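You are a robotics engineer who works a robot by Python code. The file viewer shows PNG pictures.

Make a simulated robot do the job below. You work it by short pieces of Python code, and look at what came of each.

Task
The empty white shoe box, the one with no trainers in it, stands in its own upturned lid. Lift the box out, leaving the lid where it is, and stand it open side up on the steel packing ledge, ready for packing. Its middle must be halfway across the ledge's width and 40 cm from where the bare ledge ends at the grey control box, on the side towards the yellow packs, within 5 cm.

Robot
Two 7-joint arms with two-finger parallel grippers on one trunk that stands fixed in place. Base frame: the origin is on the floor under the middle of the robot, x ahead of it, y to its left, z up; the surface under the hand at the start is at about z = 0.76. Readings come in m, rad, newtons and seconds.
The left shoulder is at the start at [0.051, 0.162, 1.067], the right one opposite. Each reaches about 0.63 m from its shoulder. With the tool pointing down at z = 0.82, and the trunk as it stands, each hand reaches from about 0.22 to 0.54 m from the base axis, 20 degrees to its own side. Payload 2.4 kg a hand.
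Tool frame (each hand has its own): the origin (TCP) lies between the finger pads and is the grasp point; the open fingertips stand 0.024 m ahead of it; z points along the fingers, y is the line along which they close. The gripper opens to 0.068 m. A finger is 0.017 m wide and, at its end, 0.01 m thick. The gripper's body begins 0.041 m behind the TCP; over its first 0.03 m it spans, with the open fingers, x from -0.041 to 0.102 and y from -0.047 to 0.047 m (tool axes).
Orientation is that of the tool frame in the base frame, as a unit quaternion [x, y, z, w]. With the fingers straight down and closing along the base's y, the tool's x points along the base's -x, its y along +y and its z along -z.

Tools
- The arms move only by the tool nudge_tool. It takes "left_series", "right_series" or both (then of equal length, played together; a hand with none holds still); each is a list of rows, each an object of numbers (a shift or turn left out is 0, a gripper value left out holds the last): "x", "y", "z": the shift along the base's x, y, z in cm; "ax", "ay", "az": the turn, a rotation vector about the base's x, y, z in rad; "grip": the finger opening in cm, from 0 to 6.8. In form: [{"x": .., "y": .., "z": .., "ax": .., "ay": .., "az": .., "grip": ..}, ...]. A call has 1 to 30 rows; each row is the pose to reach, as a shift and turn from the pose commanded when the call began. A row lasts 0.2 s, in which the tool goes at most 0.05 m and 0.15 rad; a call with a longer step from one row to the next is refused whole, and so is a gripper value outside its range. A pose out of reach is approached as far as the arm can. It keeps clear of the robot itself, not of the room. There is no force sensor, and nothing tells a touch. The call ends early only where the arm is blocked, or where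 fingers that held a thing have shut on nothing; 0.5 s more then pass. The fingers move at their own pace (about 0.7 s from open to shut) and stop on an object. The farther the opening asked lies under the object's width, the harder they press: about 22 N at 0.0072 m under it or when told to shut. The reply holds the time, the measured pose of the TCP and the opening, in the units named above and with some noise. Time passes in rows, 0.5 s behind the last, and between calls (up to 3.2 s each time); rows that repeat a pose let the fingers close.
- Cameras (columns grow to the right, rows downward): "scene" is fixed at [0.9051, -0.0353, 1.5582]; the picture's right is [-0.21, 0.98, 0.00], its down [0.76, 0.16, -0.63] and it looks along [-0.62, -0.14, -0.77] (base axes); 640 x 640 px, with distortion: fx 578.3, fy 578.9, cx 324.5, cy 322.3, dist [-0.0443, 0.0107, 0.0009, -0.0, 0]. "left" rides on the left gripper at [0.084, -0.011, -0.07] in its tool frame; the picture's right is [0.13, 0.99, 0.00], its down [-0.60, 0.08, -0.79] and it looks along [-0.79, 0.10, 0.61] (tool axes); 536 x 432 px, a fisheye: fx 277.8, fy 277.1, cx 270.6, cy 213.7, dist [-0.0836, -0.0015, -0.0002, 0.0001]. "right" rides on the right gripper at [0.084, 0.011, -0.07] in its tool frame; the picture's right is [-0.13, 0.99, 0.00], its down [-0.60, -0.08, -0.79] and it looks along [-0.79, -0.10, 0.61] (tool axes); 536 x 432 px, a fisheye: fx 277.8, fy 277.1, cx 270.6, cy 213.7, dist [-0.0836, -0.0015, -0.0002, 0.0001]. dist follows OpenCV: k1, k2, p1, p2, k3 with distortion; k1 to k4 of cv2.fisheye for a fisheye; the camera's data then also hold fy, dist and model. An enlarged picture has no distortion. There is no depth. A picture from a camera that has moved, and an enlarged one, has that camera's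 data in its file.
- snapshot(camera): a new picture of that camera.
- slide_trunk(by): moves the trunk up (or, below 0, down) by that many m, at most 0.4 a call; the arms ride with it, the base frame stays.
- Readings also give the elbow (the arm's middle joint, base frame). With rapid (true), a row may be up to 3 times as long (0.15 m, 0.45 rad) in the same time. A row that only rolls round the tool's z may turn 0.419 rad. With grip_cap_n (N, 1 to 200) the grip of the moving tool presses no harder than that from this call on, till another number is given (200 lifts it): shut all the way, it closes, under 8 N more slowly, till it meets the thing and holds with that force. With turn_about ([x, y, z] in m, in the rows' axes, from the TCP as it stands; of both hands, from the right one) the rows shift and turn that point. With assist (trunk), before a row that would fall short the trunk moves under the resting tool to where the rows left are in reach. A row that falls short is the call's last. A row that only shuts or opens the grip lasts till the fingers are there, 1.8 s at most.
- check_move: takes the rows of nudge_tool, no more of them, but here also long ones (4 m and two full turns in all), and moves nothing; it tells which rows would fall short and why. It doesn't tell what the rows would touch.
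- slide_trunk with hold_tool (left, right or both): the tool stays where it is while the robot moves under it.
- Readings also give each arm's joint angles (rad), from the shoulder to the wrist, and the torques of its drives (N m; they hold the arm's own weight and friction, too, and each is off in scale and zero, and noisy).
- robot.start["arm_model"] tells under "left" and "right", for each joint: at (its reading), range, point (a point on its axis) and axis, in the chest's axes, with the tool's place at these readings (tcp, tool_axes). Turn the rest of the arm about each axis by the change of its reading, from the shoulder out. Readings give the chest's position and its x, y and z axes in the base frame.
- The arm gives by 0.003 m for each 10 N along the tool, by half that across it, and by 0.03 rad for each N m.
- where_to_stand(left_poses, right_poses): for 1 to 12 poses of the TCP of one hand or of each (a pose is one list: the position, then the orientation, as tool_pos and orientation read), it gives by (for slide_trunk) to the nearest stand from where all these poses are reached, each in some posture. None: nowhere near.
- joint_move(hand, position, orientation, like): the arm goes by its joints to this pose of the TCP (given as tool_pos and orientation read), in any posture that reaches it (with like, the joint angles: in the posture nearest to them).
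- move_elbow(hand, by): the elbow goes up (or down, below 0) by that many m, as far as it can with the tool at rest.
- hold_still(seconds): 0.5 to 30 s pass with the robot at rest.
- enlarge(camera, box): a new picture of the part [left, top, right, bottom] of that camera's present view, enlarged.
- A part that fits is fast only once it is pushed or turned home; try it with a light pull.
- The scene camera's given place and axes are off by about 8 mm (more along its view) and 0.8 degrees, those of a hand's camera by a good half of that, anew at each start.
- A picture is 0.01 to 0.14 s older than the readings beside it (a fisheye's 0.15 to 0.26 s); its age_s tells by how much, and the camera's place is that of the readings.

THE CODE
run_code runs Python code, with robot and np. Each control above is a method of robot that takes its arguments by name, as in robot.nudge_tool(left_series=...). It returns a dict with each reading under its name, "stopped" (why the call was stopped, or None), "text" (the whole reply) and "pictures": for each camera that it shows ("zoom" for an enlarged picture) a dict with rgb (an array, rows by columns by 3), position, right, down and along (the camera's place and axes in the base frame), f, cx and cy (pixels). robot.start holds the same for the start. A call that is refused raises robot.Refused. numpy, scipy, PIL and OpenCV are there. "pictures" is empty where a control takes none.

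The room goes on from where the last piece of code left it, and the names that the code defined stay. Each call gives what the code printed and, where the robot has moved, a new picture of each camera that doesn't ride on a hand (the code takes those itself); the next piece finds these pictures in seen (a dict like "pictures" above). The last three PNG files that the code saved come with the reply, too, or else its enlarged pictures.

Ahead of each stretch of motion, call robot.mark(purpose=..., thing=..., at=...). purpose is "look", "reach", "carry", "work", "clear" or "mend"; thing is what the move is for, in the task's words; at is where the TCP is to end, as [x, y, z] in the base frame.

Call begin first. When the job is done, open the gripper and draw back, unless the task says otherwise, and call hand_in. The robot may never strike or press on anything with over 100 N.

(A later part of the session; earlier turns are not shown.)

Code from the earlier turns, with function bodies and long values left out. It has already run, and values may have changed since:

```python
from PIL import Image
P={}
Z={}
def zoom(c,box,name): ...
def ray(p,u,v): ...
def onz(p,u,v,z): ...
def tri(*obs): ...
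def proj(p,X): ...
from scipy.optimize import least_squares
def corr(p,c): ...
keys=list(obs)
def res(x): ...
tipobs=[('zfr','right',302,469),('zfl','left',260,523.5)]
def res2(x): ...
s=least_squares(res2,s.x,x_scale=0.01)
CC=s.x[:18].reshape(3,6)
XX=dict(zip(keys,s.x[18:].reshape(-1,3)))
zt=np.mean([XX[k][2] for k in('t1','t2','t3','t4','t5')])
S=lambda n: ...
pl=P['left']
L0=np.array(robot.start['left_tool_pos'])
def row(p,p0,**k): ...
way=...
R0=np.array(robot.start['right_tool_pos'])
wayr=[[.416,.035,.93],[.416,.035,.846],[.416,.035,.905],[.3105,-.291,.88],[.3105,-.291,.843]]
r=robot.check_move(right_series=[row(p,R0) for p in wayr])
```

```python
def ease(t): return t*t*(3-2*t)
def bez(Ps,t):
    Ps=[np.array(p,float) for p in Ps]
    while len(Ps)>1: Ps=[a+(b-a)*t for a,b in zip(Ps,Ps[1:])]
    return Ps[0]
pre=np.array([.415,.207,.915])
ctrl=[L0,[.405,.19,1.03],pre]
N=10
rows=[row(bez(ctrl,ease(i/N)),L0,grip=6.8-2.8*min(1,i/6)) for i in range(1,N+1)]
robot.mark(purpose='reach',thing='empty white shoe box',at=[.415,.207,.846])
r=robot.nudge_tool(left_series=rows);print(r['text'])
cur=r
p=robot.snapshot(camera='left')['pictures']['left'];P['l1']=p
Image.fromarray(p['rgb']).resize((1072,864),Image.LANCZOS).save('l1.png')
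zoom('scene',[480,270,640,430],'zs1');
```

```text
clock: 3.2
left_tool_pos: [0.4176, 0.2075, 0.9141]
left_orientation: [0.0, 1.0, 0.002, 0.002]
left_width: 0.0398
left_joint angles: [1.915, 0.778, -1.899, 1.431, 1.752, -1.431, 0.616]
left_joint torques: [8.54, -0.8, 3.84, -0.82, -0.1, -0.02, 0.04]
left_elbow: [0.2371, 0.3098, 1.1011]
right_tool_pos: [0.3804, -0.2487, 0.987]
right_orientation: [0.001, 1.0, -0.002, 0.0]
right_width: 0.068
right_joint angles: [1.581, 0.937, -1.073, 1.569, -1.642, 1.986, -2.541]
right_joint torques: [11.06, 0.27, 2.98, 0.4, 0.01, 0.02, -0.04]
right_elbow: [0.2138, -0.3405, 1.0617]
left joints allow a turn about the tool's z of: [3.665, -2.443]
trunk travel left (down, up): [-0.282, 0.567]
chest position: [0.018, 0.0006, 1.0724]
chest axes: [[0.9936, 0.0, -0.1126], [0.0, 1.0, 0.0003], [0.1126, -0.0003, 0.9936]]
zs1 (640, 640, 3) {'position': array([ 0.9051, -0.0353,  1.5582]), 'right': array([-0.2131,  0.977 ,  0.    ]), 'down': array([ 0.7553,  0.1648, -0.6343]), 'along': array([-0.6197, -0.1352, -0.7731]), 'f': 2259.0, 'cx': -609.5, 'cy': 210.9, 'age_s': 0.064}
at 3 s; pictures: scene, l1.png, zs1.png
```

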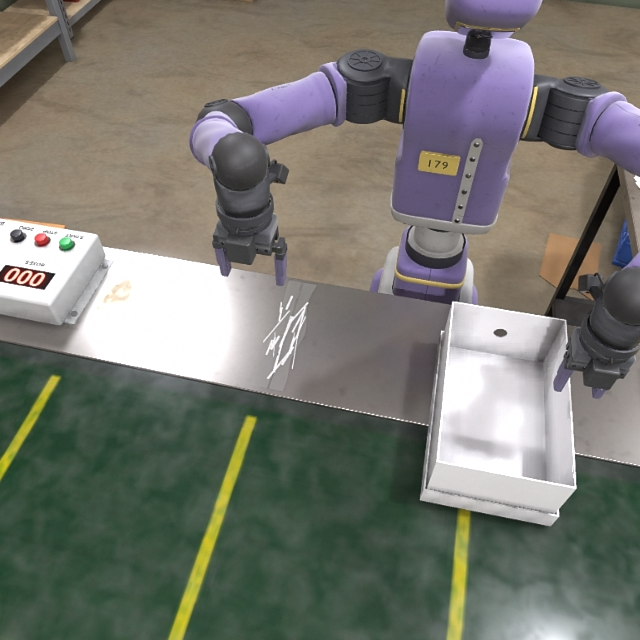

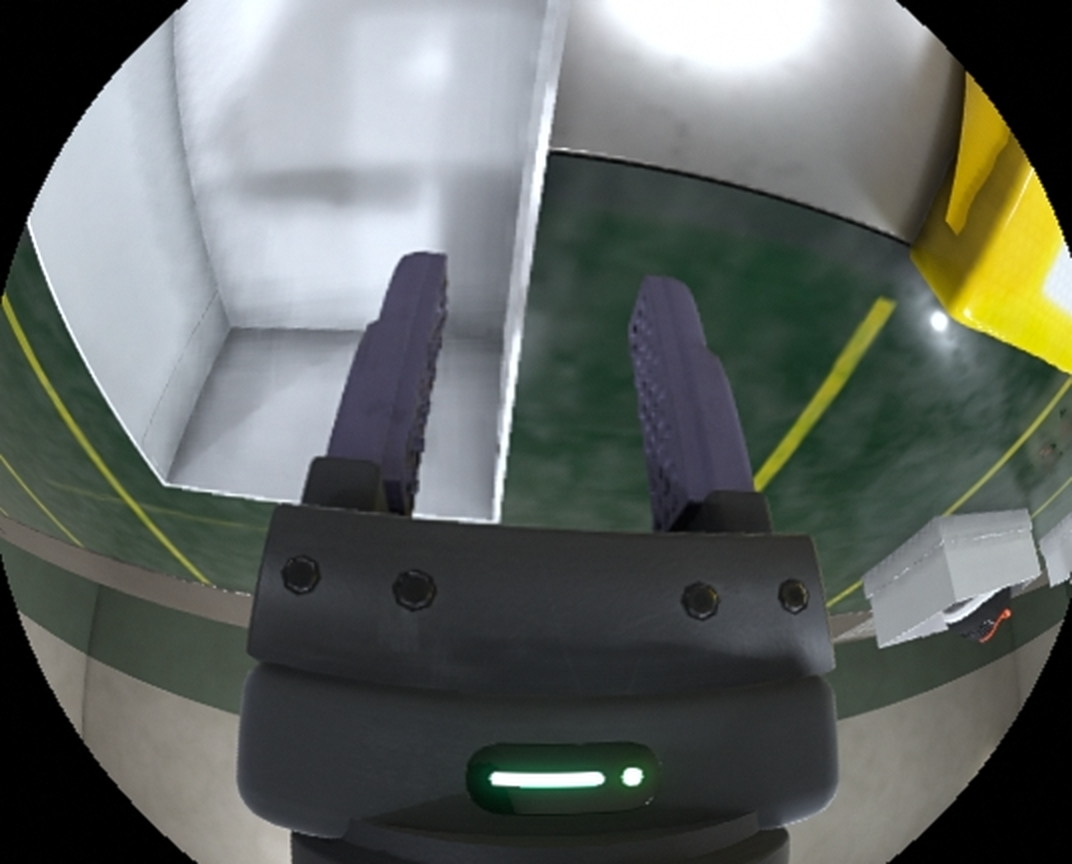

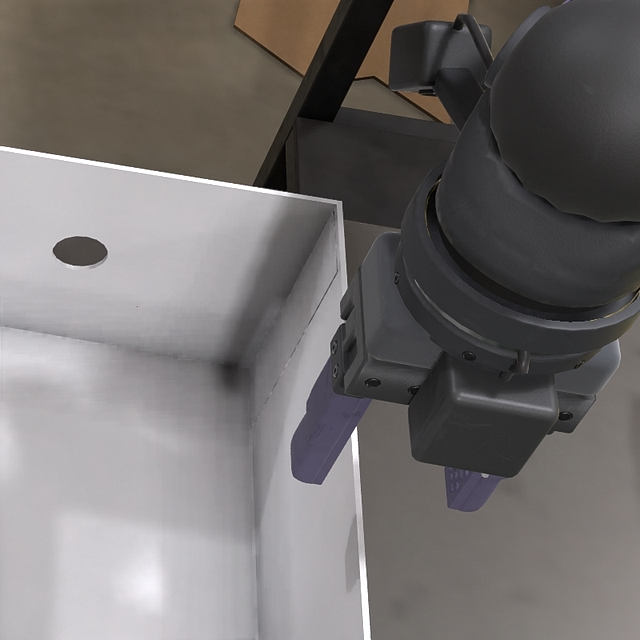

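```python
q=corr(P['l1'],CC[1])
for pp,nm in((P['l1'],'raw'),(q,'corr')):
    print(nm)
    for u,v in((558,5),(526,260),(497,518)): print(' rim',onz(pp,u/2-.25,v/2-.25,.870))
    print(' D',onz(pp,163/2,484/2,.870), tri((pp,163/2-.25,484/2-.25),(S('zcorner'),256,153),(corr(Z['zl'],CC[1]),84,495)))
    a=onz(pp,446/2-.25,254/2-.25,.890);b=onz(pp,645/2-.25,277/2-.25,.890);print(' tips',a,b,(a+b)/2)
a=onz(S('zs1'),321,485,.890);b=onz(S('zs1'),449,508,.890);print('scene tips',a,b,(a+b)/2)
print('scene rim',onz(S('zs1'),357,485,.870),onz(S('zs1'),366,630,.870))
```

```text
raw
 rim [0.3453 0.1999 0.87  ]
 rim [0.4134 0.2017 0.87  ]
 rim [0.5496 0.2035 0.87  ]
 D [0.5551 0.0258 0.87  ] (array([0.5521, 0.0334, 0.8718]), [0.0047, 0.003, 0.0021])
 tips [0.3993 0.1838 0.89  ] [0.4   0.226 0.89 ] [0.3996 0.2049 0.89  ]
corr
 rim [0.35   0.2026 0.87  ]
 rim [0.4181 0.2042 0.87  ]
 rim [0.555  0.2059 0.87  ]
 D [0.56   0.0278 0.87  ] (array([0.5535, 0.0345, 0.8721]), [0.0022, 0.0015, 0.0014])
 tips [0.4038 0.1864 0.89  ] [0.4046 0.2286 0.89  ] [0.4042 0.2075 0.89  ]
scene tips [0.4267 0.1875 0.89  ] [0.4265 0.2297 0.89  ] [0.4266 0.2086 0.89  ]
scene rim [0.4094 0.2068 0.87  ] [0.468  0.2072 0.87  ]
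at 3 s; pictures: none, as the robot has not moved
```

```python
N=5
rows=[dict(x=-0.15*ease(i/N),y=-0.2*ease(i/N),z=-6.7*ease(i/N),grip=4-1.6*i/N) for i in range(1,N+1)]
rows+=[dict(x=-0.15,y=-0.2,z=-6.7,grip=0)]
robot.mark(purpose='reach',thing='empty white shoe box',at=[.415,.205,.847])
r=robot.nudge_tool(left_series=rows);print(r['text'])
cur=r
p=robot.snapshot(camera='left')['pictures']['left'];P['l2']=p
Image.fromarray(p['rgb']).resize((1072,864),Image.LANCZOS).save('l2.png')
zoom('scene',[380,290,620,530],'zbox2');
```

```text
clock: 5.2
left_tool_pos: [0.415, 0.2068, 0.8449]
left_orientation: [-0.001, 1.0, 0.001, 0.001]
left_width: 0.0025
left_joint angles: [1.775, 0.752, -1.97, 1.415, 1.691, -1.248, 0.634]
left_joint torques: [8.53, -0.18, 3.97, -0.61, -0.13, -0.2, -0.06]
left_elbow: [0.2432, 0.3087, 1.0735]
right_tool_pos: [0.3803, -0.2488, 0.987]
right_orientation: [0.001, 1.0, -0.002, 0.0]
right_width: 0.068
right_joint angles: [1.583, 0.937, -1.072, 1.569, -1.641, 1.988, -2.541]
right_joint torques: [10.94, 0.42, 2.94, 0.41, -0.02, -0.01, -0.04]
right_elbow: [0.2138, -0.3405, 1.0617]
left joints allow a turn about the tool's z of: [3.665, -2.269]
trunk travel left (down, up): [-0.282, 0.567]
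chest position: [0.0185, -0.0006, 1.0726]
chest axes: [[0.9936, 0.0, -0.1131], [0.0, 1.0, 0.0004], [0.1131, -0.0004, 0.9936]]
zbox2 (640, 640, 3) {'position': array([ 0.9051, -0.0353,  1.5582]), 'right': array([-0.2131,  0.977 ,  0.    ]), 'down': array([ 0.7553,  0.1648, -0.6343]), 'along': array([-0.6197, -0.1352, -0.7731]), 'f': 1512.9, 'cx': -145.4, 'cy': 87.3, 'age_s': 0.102}
at 5 s; pictures: scene, l2.png, zbox2.png
```

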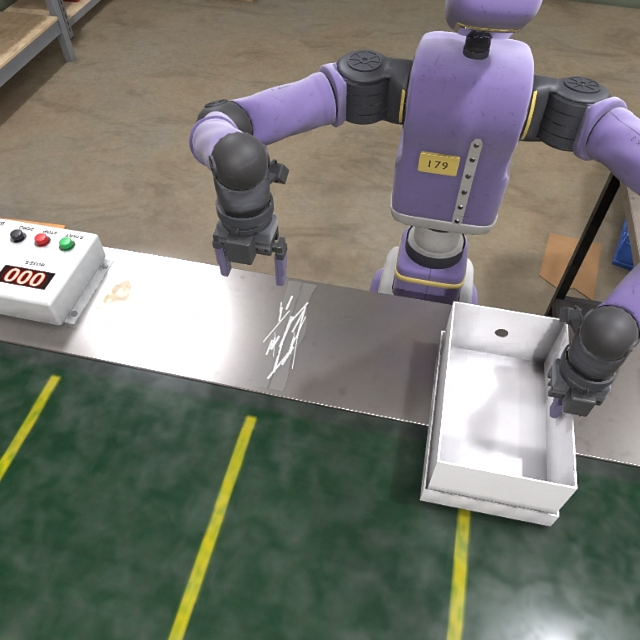

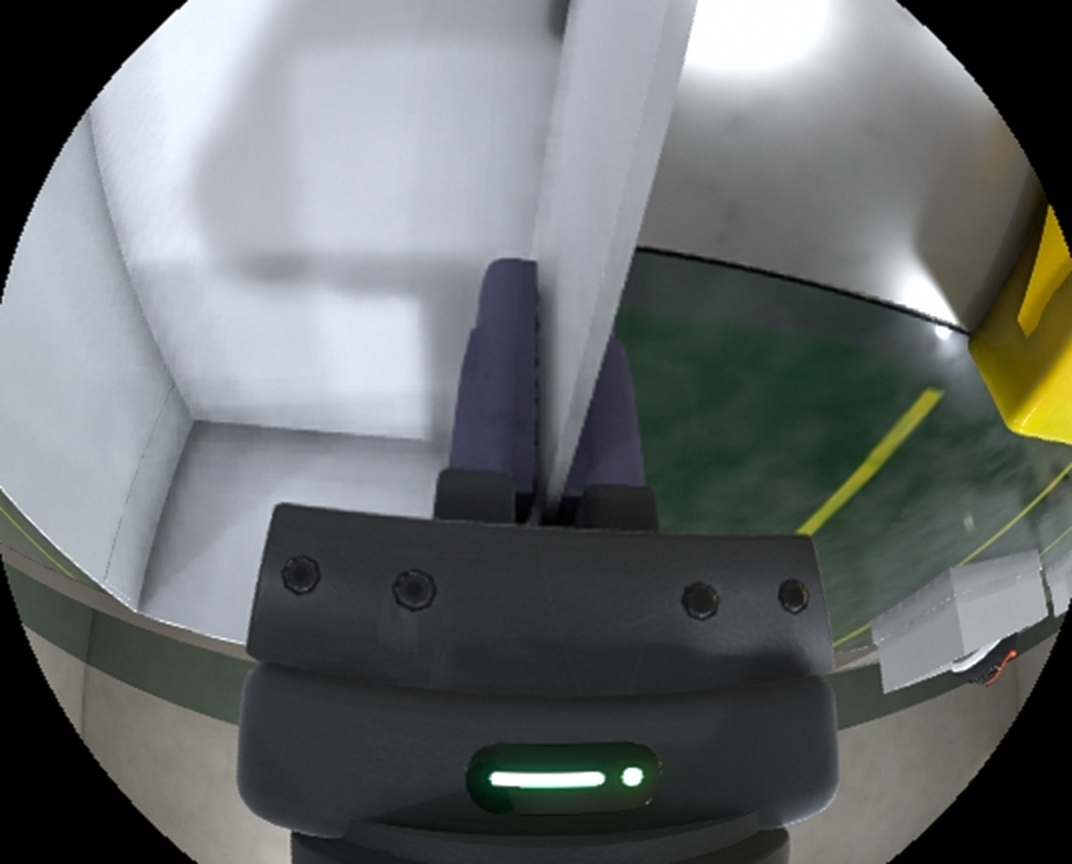

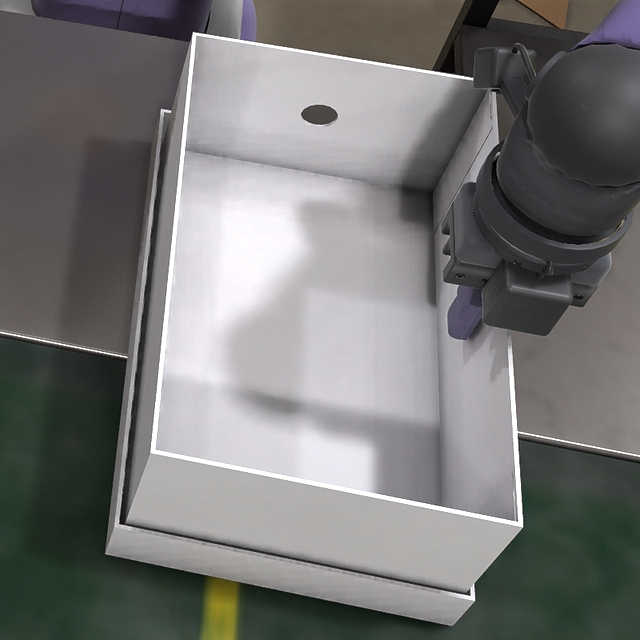

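```python
G=np.array(cur['left_tool_pos'])
N=8
rows=[dict(z=6.0*ease(i/N)) for i in range(1,N+1)]
robot.mark(purpose='carry',thing='empty white shoe box',at=[.3105,-.119,.842])
r=robot.nudge_tool(left_series=rows);print(r['text'])
cur=r
zoom('scene',[380,270,640,530],'zbox3');
zoom('right',[380,0,536,260],'zr4');
p=robot.snapshot(camera='left')['pictures']['left'];P['l3']=p
Image.fromarray(p['rgb']).resize((1072,864),Image.LANCZOS).save('l3.png')
```

```text
clock: 7.1
left_tool_pos: [0.417, 0.206, 0.9055]
left_orientation: [-0.001, 1.0, 0.003, 0.001]
left_width: 0.0025
left_joint angles: [1.902, 0.775, -1.906, 1.442, 1.744, -1.417, 0.628]
left_joint torques: [8.88, -1.64, 4.63, -1.08, -0.05, 0.02, 0.05]
left_elbow: [0.2349, 0.3108, 1.0976]
right_tool_pos: [0.3803, -0.2487, 0.9871]
right_orientation: [0.001, 1.0, -0.002, 0.0]
right_width: 0.068
right_joint angles: [1.583, 0.937, -1.072, 1.569, -1.641, 1.99, -2.541]
right_joint torques: [11.16, 0.25, 2.96, 0.2, -0.04, 0.0, -0.07]
right_elbow: [0.2138, -0.3405, 1.0617]
left joints allow a turn about the tool's z of: [3.665, -2.269]
trunk travel left (down, up): [-0.282, 0.567]
chest position: [0.0185, -0.0004, 1.0726]
chest axes: [[0.9936, 0.0, -0.1131], [0.0, 1.0, 0.0002], [0.1131, -0.0002, 0.9936]]
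zbox3 (640, 640, 3) {'position': array([ 0.9051, -0.0353,  1.5582]), 'right': array([-0.2131,  0.977 ,  0.    ]), 'down': array([ 0.7553,  0.1648, -0.6343]), 'along': array([-0.6197, -0.1352, -0.7731]), 'f': 1394.6, 'cx': -134.0, 'cy': 129.8, 'age_s': 0.076}
zr4 (536, 536, 3) {'position': array([ 0.2968, -0.2379,  1.0579]), 'right': array([ 0.131 ,  0.9914, -0.0032]), 'down': array([ 0.6038, -0.0772,  0.7934]), 'along': array([ 0.7863, -0.1058, -0.6088]), 'f': 217.5, 'cx': 69.4, 'cy': 466.3, 'age_s': 0.152}
at 7 s; pictures: scene, zbox3.png, zr4.png, l3.png
```

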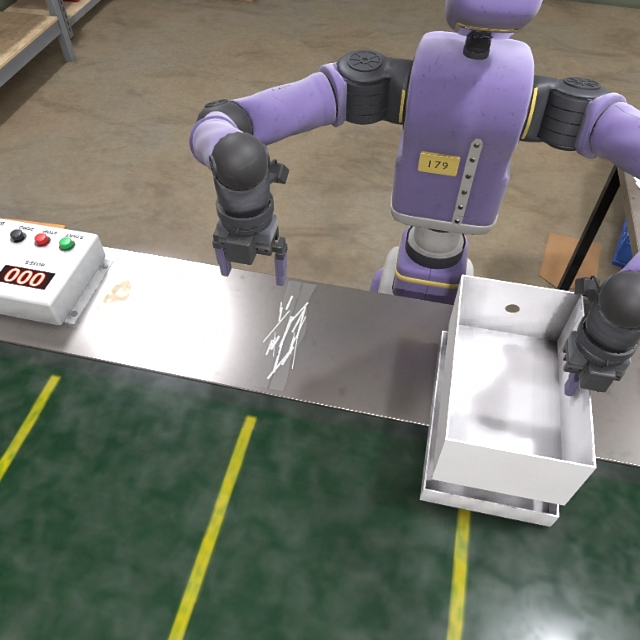

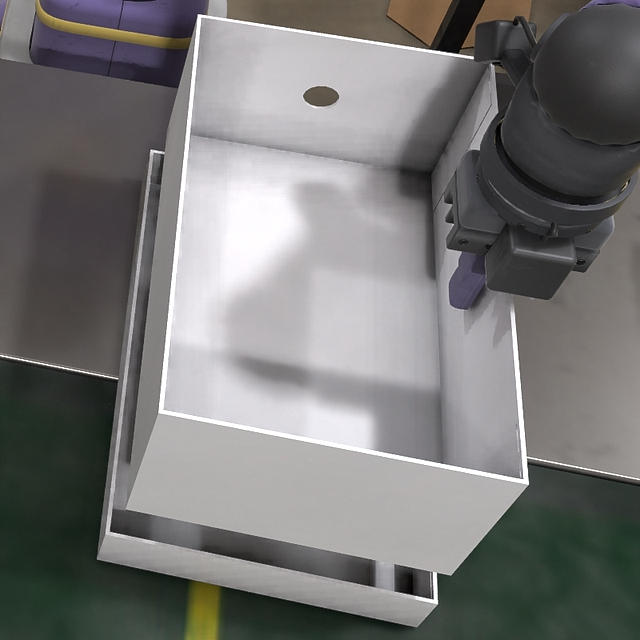

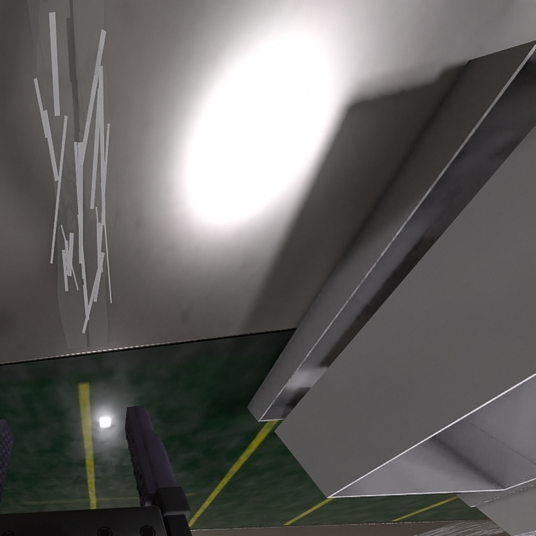

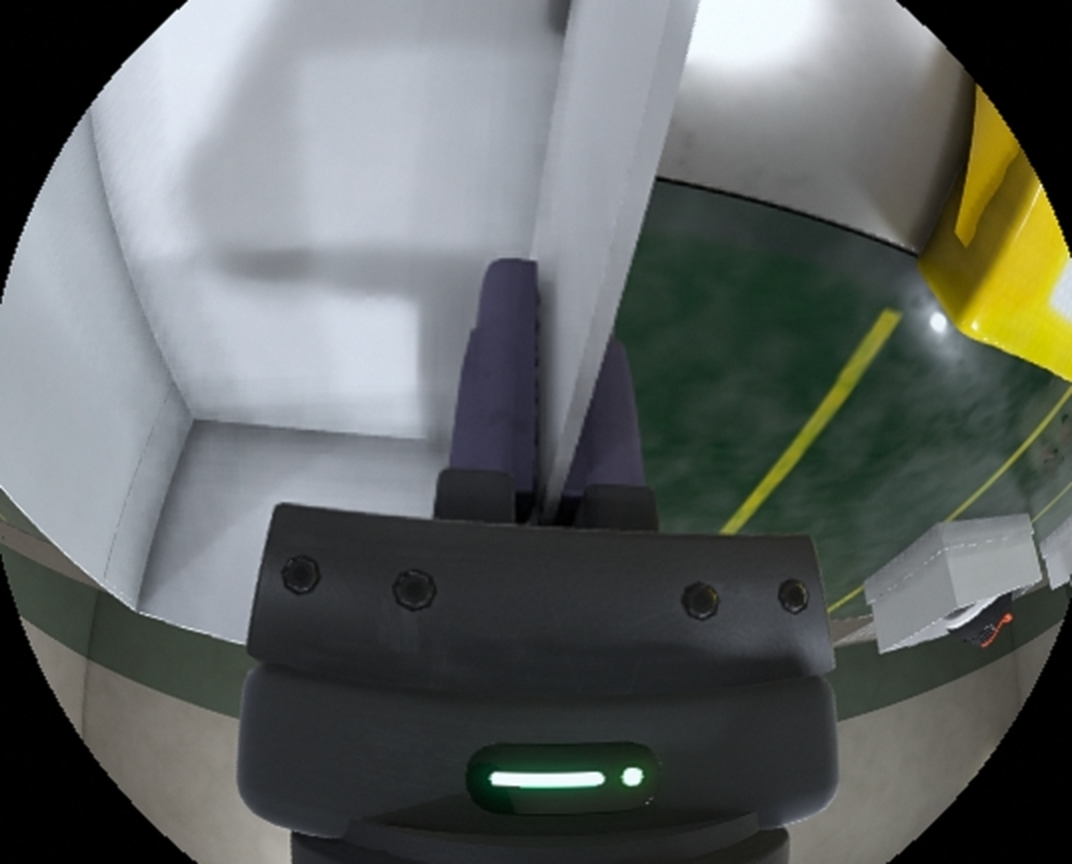

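```python
p0=np.array(cur['left_tool_pos']);T=np.array([.311,-.118,.8425])
N=20;rows=[]
for i in range(1,N+1):
    a=ease(min(1,i/16));b=ease(np.clip((i-10)/10,0,1))
    p=np.r_[p0[:2]+(T[:2]-p0[:2])*a,p0[2]+(T[2]-p0[2])*b];rows.append(row(p,p0))
    print(i,p)
c=robot.check_move(left_series=rows);print(c['text'])
if 'every row' in c['text']:
    robot.mark(purpose='carry',thing='empty white shoe box',at=T.tolist())
    r=robot.nudge_tool(left_series=rows);print(r['text']);cur=r
    zoom('scene',[180,190,420,430],'zp');
    zoom('right',[160,0,420,200],'zr5');
    p=robot.snapshot(camera='left')['pictures']['left'];P['l4']=p
    Image.fromarray(p['rgb']).resize((1072,864),Image.LANCZOS).save('l4.png')
```

```text
1 [0.4158 0.2024 0.9055]
2 [0.4124 0.1921 0.9055]
3 [0.4072 0.1761 0.9055]
4 [0.4004 0.1554 0.9055]
5 [0.3924 0.1309 0.9055]
6 [0.3835 0.1035 0.9055]
7 [0.3739 0.0742 0.9055]
8 [0.364  0.044  0.9055]
9 [0.3541 0.0138 0.9055]
10 [ 0.3445 -0.0155  0.9055]
11 [ 0.3356 -0.0429  0.9037]
12 [ 0.3276 -0.0674  0.8989]
13 [ 0.3208 -0.0881  0.8919]
14 [ 0.3156 -0.1041  0.8833]
15 [ 0.3122 -0.1144  0.874 ]
16 [ 0.311  -0.118   0.8647]
17 [ 0.311  -0.118   0.8561]
18 [ 0.311  -0.118   0.8491]
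19 [ 0.311  -0.118   0.8443]
20 [ 0.311  -0.118   0.8425]
every row is in reach
clock: 11.5
left_tool_pos: [0.3107, -0.1188, 0.8436]
left_orientation: [-0.001, 1.0, 0.001, 0.002]
left_width: 0.0025
left_joint angles: [1.744, -0.19, -1.897, 1.335, 1.707, -1.258, 1.497]
left_joint torques: [8.05, -0.27, 4.34, -0.73, -0.13, 0.11, 0.03]
left_elbow: [0.2842, 0.0927, 1.069]
right_tool_pos: [0.3803, -0.2495, 0.9869]
right_orientation: [0.001, 1.0, -0.002, 0.001]
right_width: 0.068
right_joint angles: [1.587, 0.934, -1.072, 1.569, -1.641, 1.991, -2.534]
right_joint torques: [10.98, 0.19, 2.95, 0.23, -0.04, 0.02, -0.09]
right_elbow: [0.2113, -0.3419, 1.065]
left joints allow a turn about the tool's z of: [4.538, -1.396]
trunk travel left (down, up): [-0.282, 0.567]
chest position: [0.0181, -0.0026, 1.0704]
chest axes: [[0.9936, 0.0003, -0.1132], [0.0, 1.0, 0.0027], [0.1132, -0.0027, 0.9936]]
zp (640, 640, 3) {'position': array([ 0.9051, -0.0353,  1.5582]), 'right': array([-0.2131,  0.977 ,  0.    ]), 'down': array([ 0.7553,  0.1648, -0.6343]), 'along': array([-0.6197, -0.1352, -0.7731]), 'f': 1534.3, 'cx': 385.5, 'cy': 352.9, 'age_s': 0.094}
zr5 (536, 536, 3) {'position': array([ 0.2974, -0.2393,  1.0567]), 'right': array([ 0.1295,  0.9916, -0.0024]), 'down': array([ 0.6029, -0.0767,  0.7941]), 'along': array([ 0.7873, -0.1043, -0.6077]), 'f': 337.5, 'cx': 211.0, 'cy': 509.1, 'age_s': 0.169}
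at 12 s; pictures: scene, zp.png, zr5.png, l4.png
```

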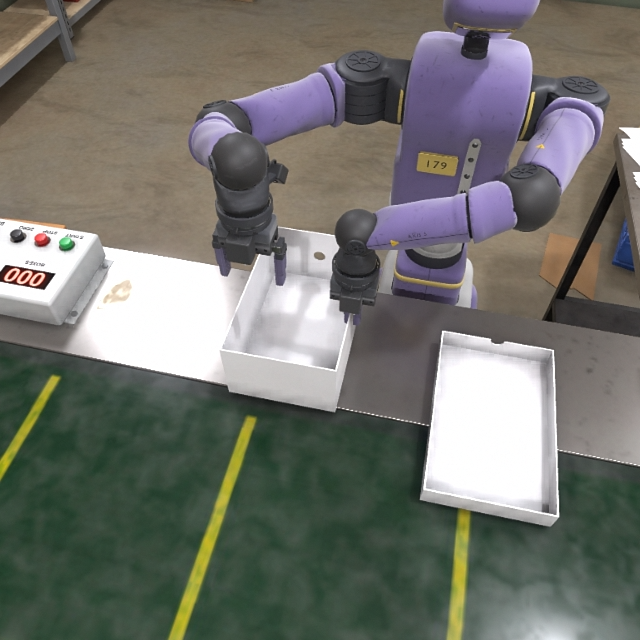

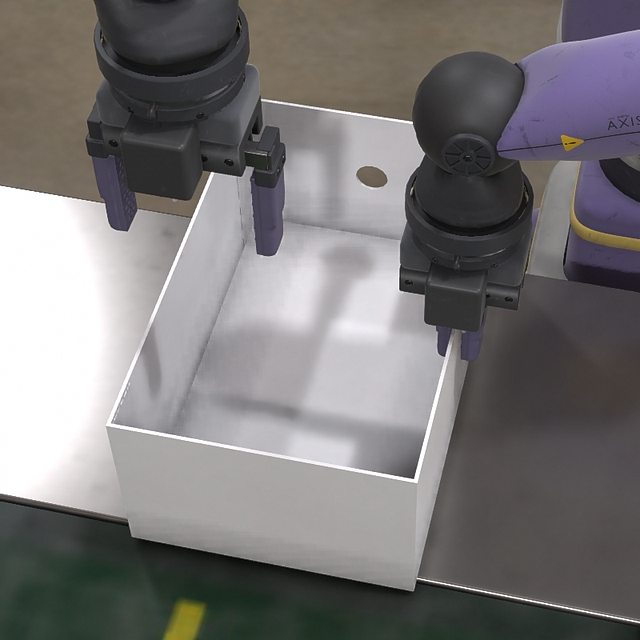

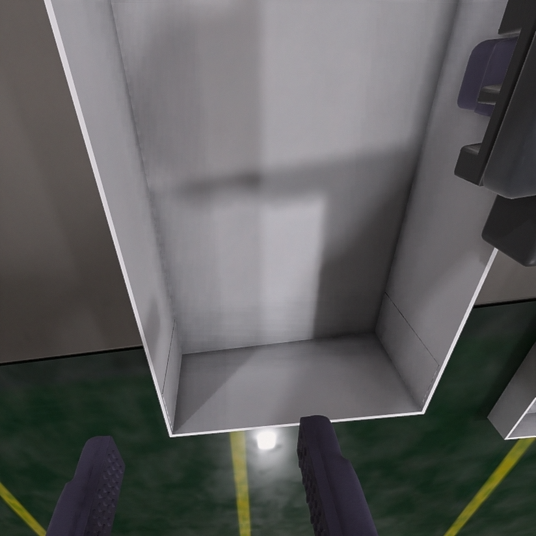

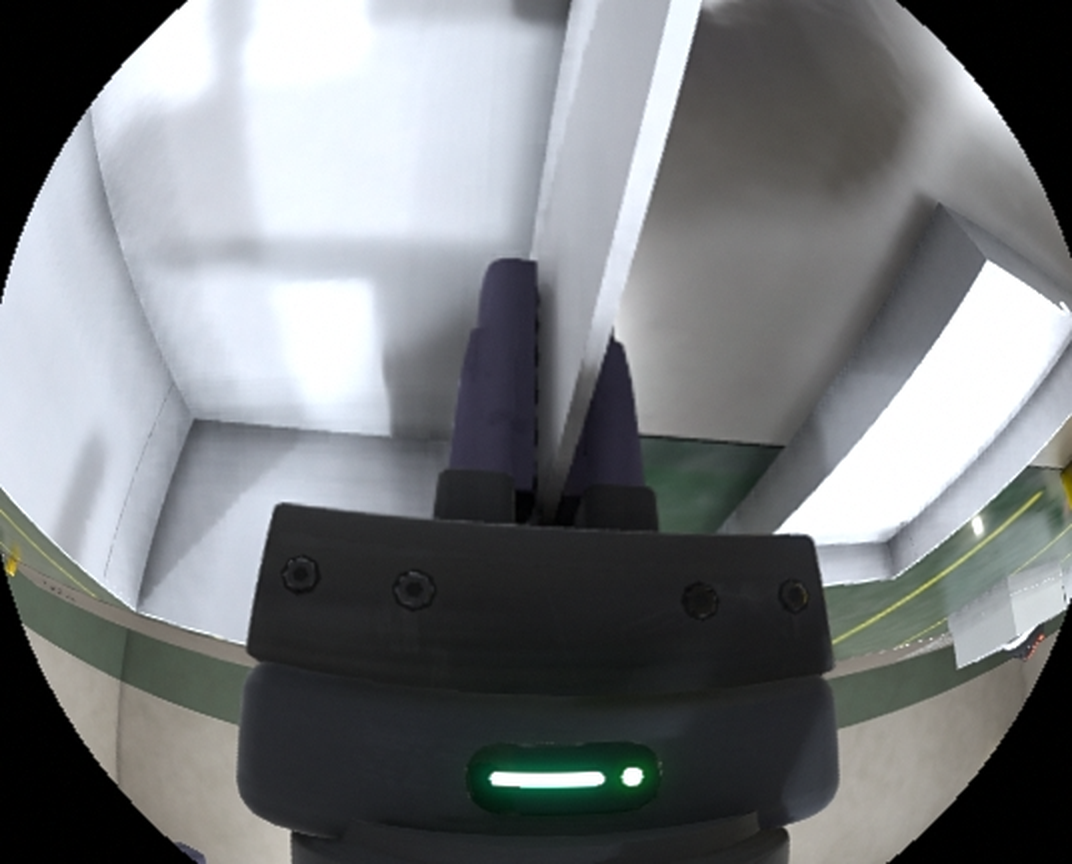

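```python
Rr=corr(Z['zr5'],CC[2])
print('D',tri((S('zp'),106,426),(Rr,170,437)));print('C',tri((S('zp'),417,483),(Rr,425,414)))
print('top',onz(S('zp'),106,426,.868),onz(S('zp'),417,483,.868),onz(S('zp'),340,110,.868))
print('bottom',onz(S('zp'),132,536,zt),onz(S('zp'),414,591,zt))
```

```text
D (array([ 0.4483, -0.2894,  0.8692]), [0.0002, 0.0002])
C (array([ 0.4479, -0.1161,  0.8707]), [0.0001, 0.0001])
top [ 0.4474 -0.29    0.868 ] [ 0.4462 -0.1165  0.868 ] [ 0.1705 -0.2258  0.868 ]
bottom [ 0.4462 -0.2899  0.7542] [ 0.4455 -0.1157  0.7542]
at 12 s; pictures: none, as the robot has not moved
```

```python
p0=np.array(cur['left_tool_pos']);E=np.array([.32,.03,.99])
rows=[dict(z=-0.1),dict(z=-0.1,grip=3.5)]
ctrl=[p0,p0+[0,0,.10],p0+[0,0,.145],E];N=11
for i in range(1,N+1):
    p=bez(ctrl,ease(i/N));rows.append(row(p,p0,grip=min(6.8,3.5+i*.8)));print(p)
robot.mark(purpose='clear',thing='empty white shoe box',at=E.tolist())
r=robot.nudge_tool(left_series=rows);print(r['text']);cur=r
zoom('scene',[180,190,420,430],'zp2');
zoom('scene',[380,290,620,530],'zlid');
```

```text
[ 0.3107 -0.1188  0.8505]
[ 0.3107 -0.1187  0.8685]
[ 0.3108 -0.1179  0.8929]
[ 0.311  -0.1148  0.9192]
[ 0.3114 -0.1068  0.9433]
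[ 0.3124 -0.0915  0.9629]
[ 0.3139 -0.0679  0.9766]
[ 0.3158 -0.0375  0.9848]
[ 0.3178 -0.0056  0.9886]
[0.3194 0.0198 0.9898]
[0.32 0.03 0.99]
clock: 14.9
left_tool_pos: [0.3177, 0.0307, 0.9906]
left_orientation: [-0.001, 1.0, 0.001, 0.002]
left_width: 0.067
left_joint angles: [2.068, 0.45, -1.674, 1.841, 1.915, -1.546, 1.37]
left_joint torques: [7.86, -0.59, 4.12, -1.52, 0.04, -0.14, 0.04]
left_elbow: [0.2638, 0.2437, 1.1468]
right_tool_pos: [0.3803, -0.2495, 0.9868]
right_orientation: [0.001, 1.0, -0.001, 0.0]
right_width: 0.068
right_joint angles: [1.59, 0.939, -1.084, 1.566, -1.637, 1.983, -2.541]
right_joint torques: [10.95, 0.62, 2.92, 0.44, -0.06, 0.01, -0.05]
right_elbow: [0.2127, -0.3414, 1.0617]
left joints allow a turn about the tool's z of: [4.363, -2.269]
trunk travel left (down, up): [-0.282, 0.567]
chest position: [0.0165, -0.0009, 1.0722]
chest axes: [[0.9936, 0.0001, -0.1128], [0.0, 1.0, 0.0011], [0.1128, -0.0011, 0.9936]]
zp2 (640, 640, 3) {'position': array([ 0.9051, -0.0353,  1.5582]), 'right': array([-0.2131,  0.977 ,  0.    ]), 'down': array([ 0.7553,  0.1648, -0.6343]), 'along': array([-0.6197, -0.1352, -0.7731]), 'f': 1534.3, 'cx': 385.5, 'cy': 352.9, 'age_s': 0.058}
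zlid (640, 640, 3) {'position': array([ 0.9051, -0.0353,  1.5582]), 'right': array([-0.2131,  0.977 ,  0.    ]), 'down': array([ 0.7553,  0.1648, -0.6343]), 'along': array([-0.6197, -0.1352, -0.7731]), 'f': 1512.9, 'cx': -145.4, 'cy': 87.3, 'age_s': 0.058}
at 15 s; pictures: scene, zp2.png, zlid.png
```

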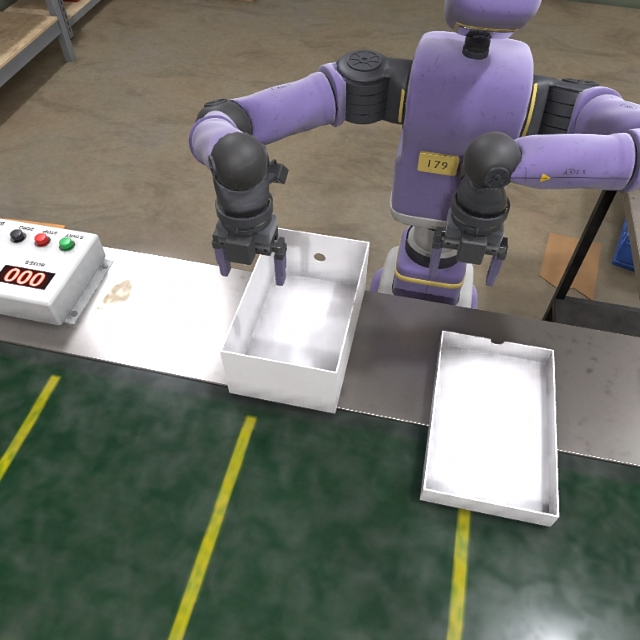

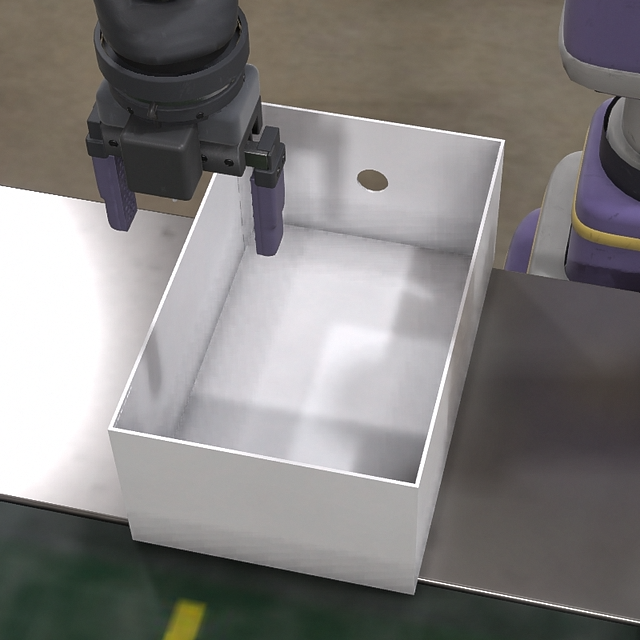

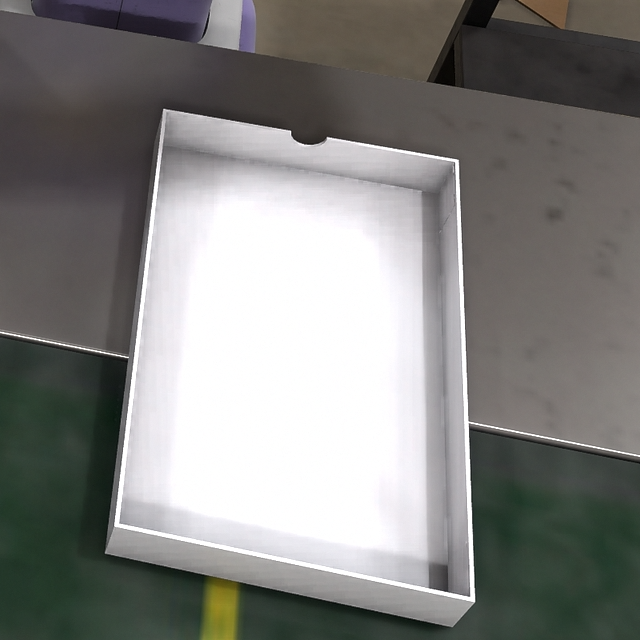

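```python
D=onz(S('zp2'),108,430,.868);B=onz(S('zp2'),505,140,.868);m=(B+D)/2
print(m,'from flange',m[1]+.6006,'off ledge middle',m[0]-(.182+.439)/2)
```

```text
[ 0.312 -0.202  0.868] from flange 0.39857385499098585 off ledge middle 0.0014504996246579305
at 15 s; pictures: none, as the robot has not moved
```

Request:
hand_in()

```text
Handed in.
```

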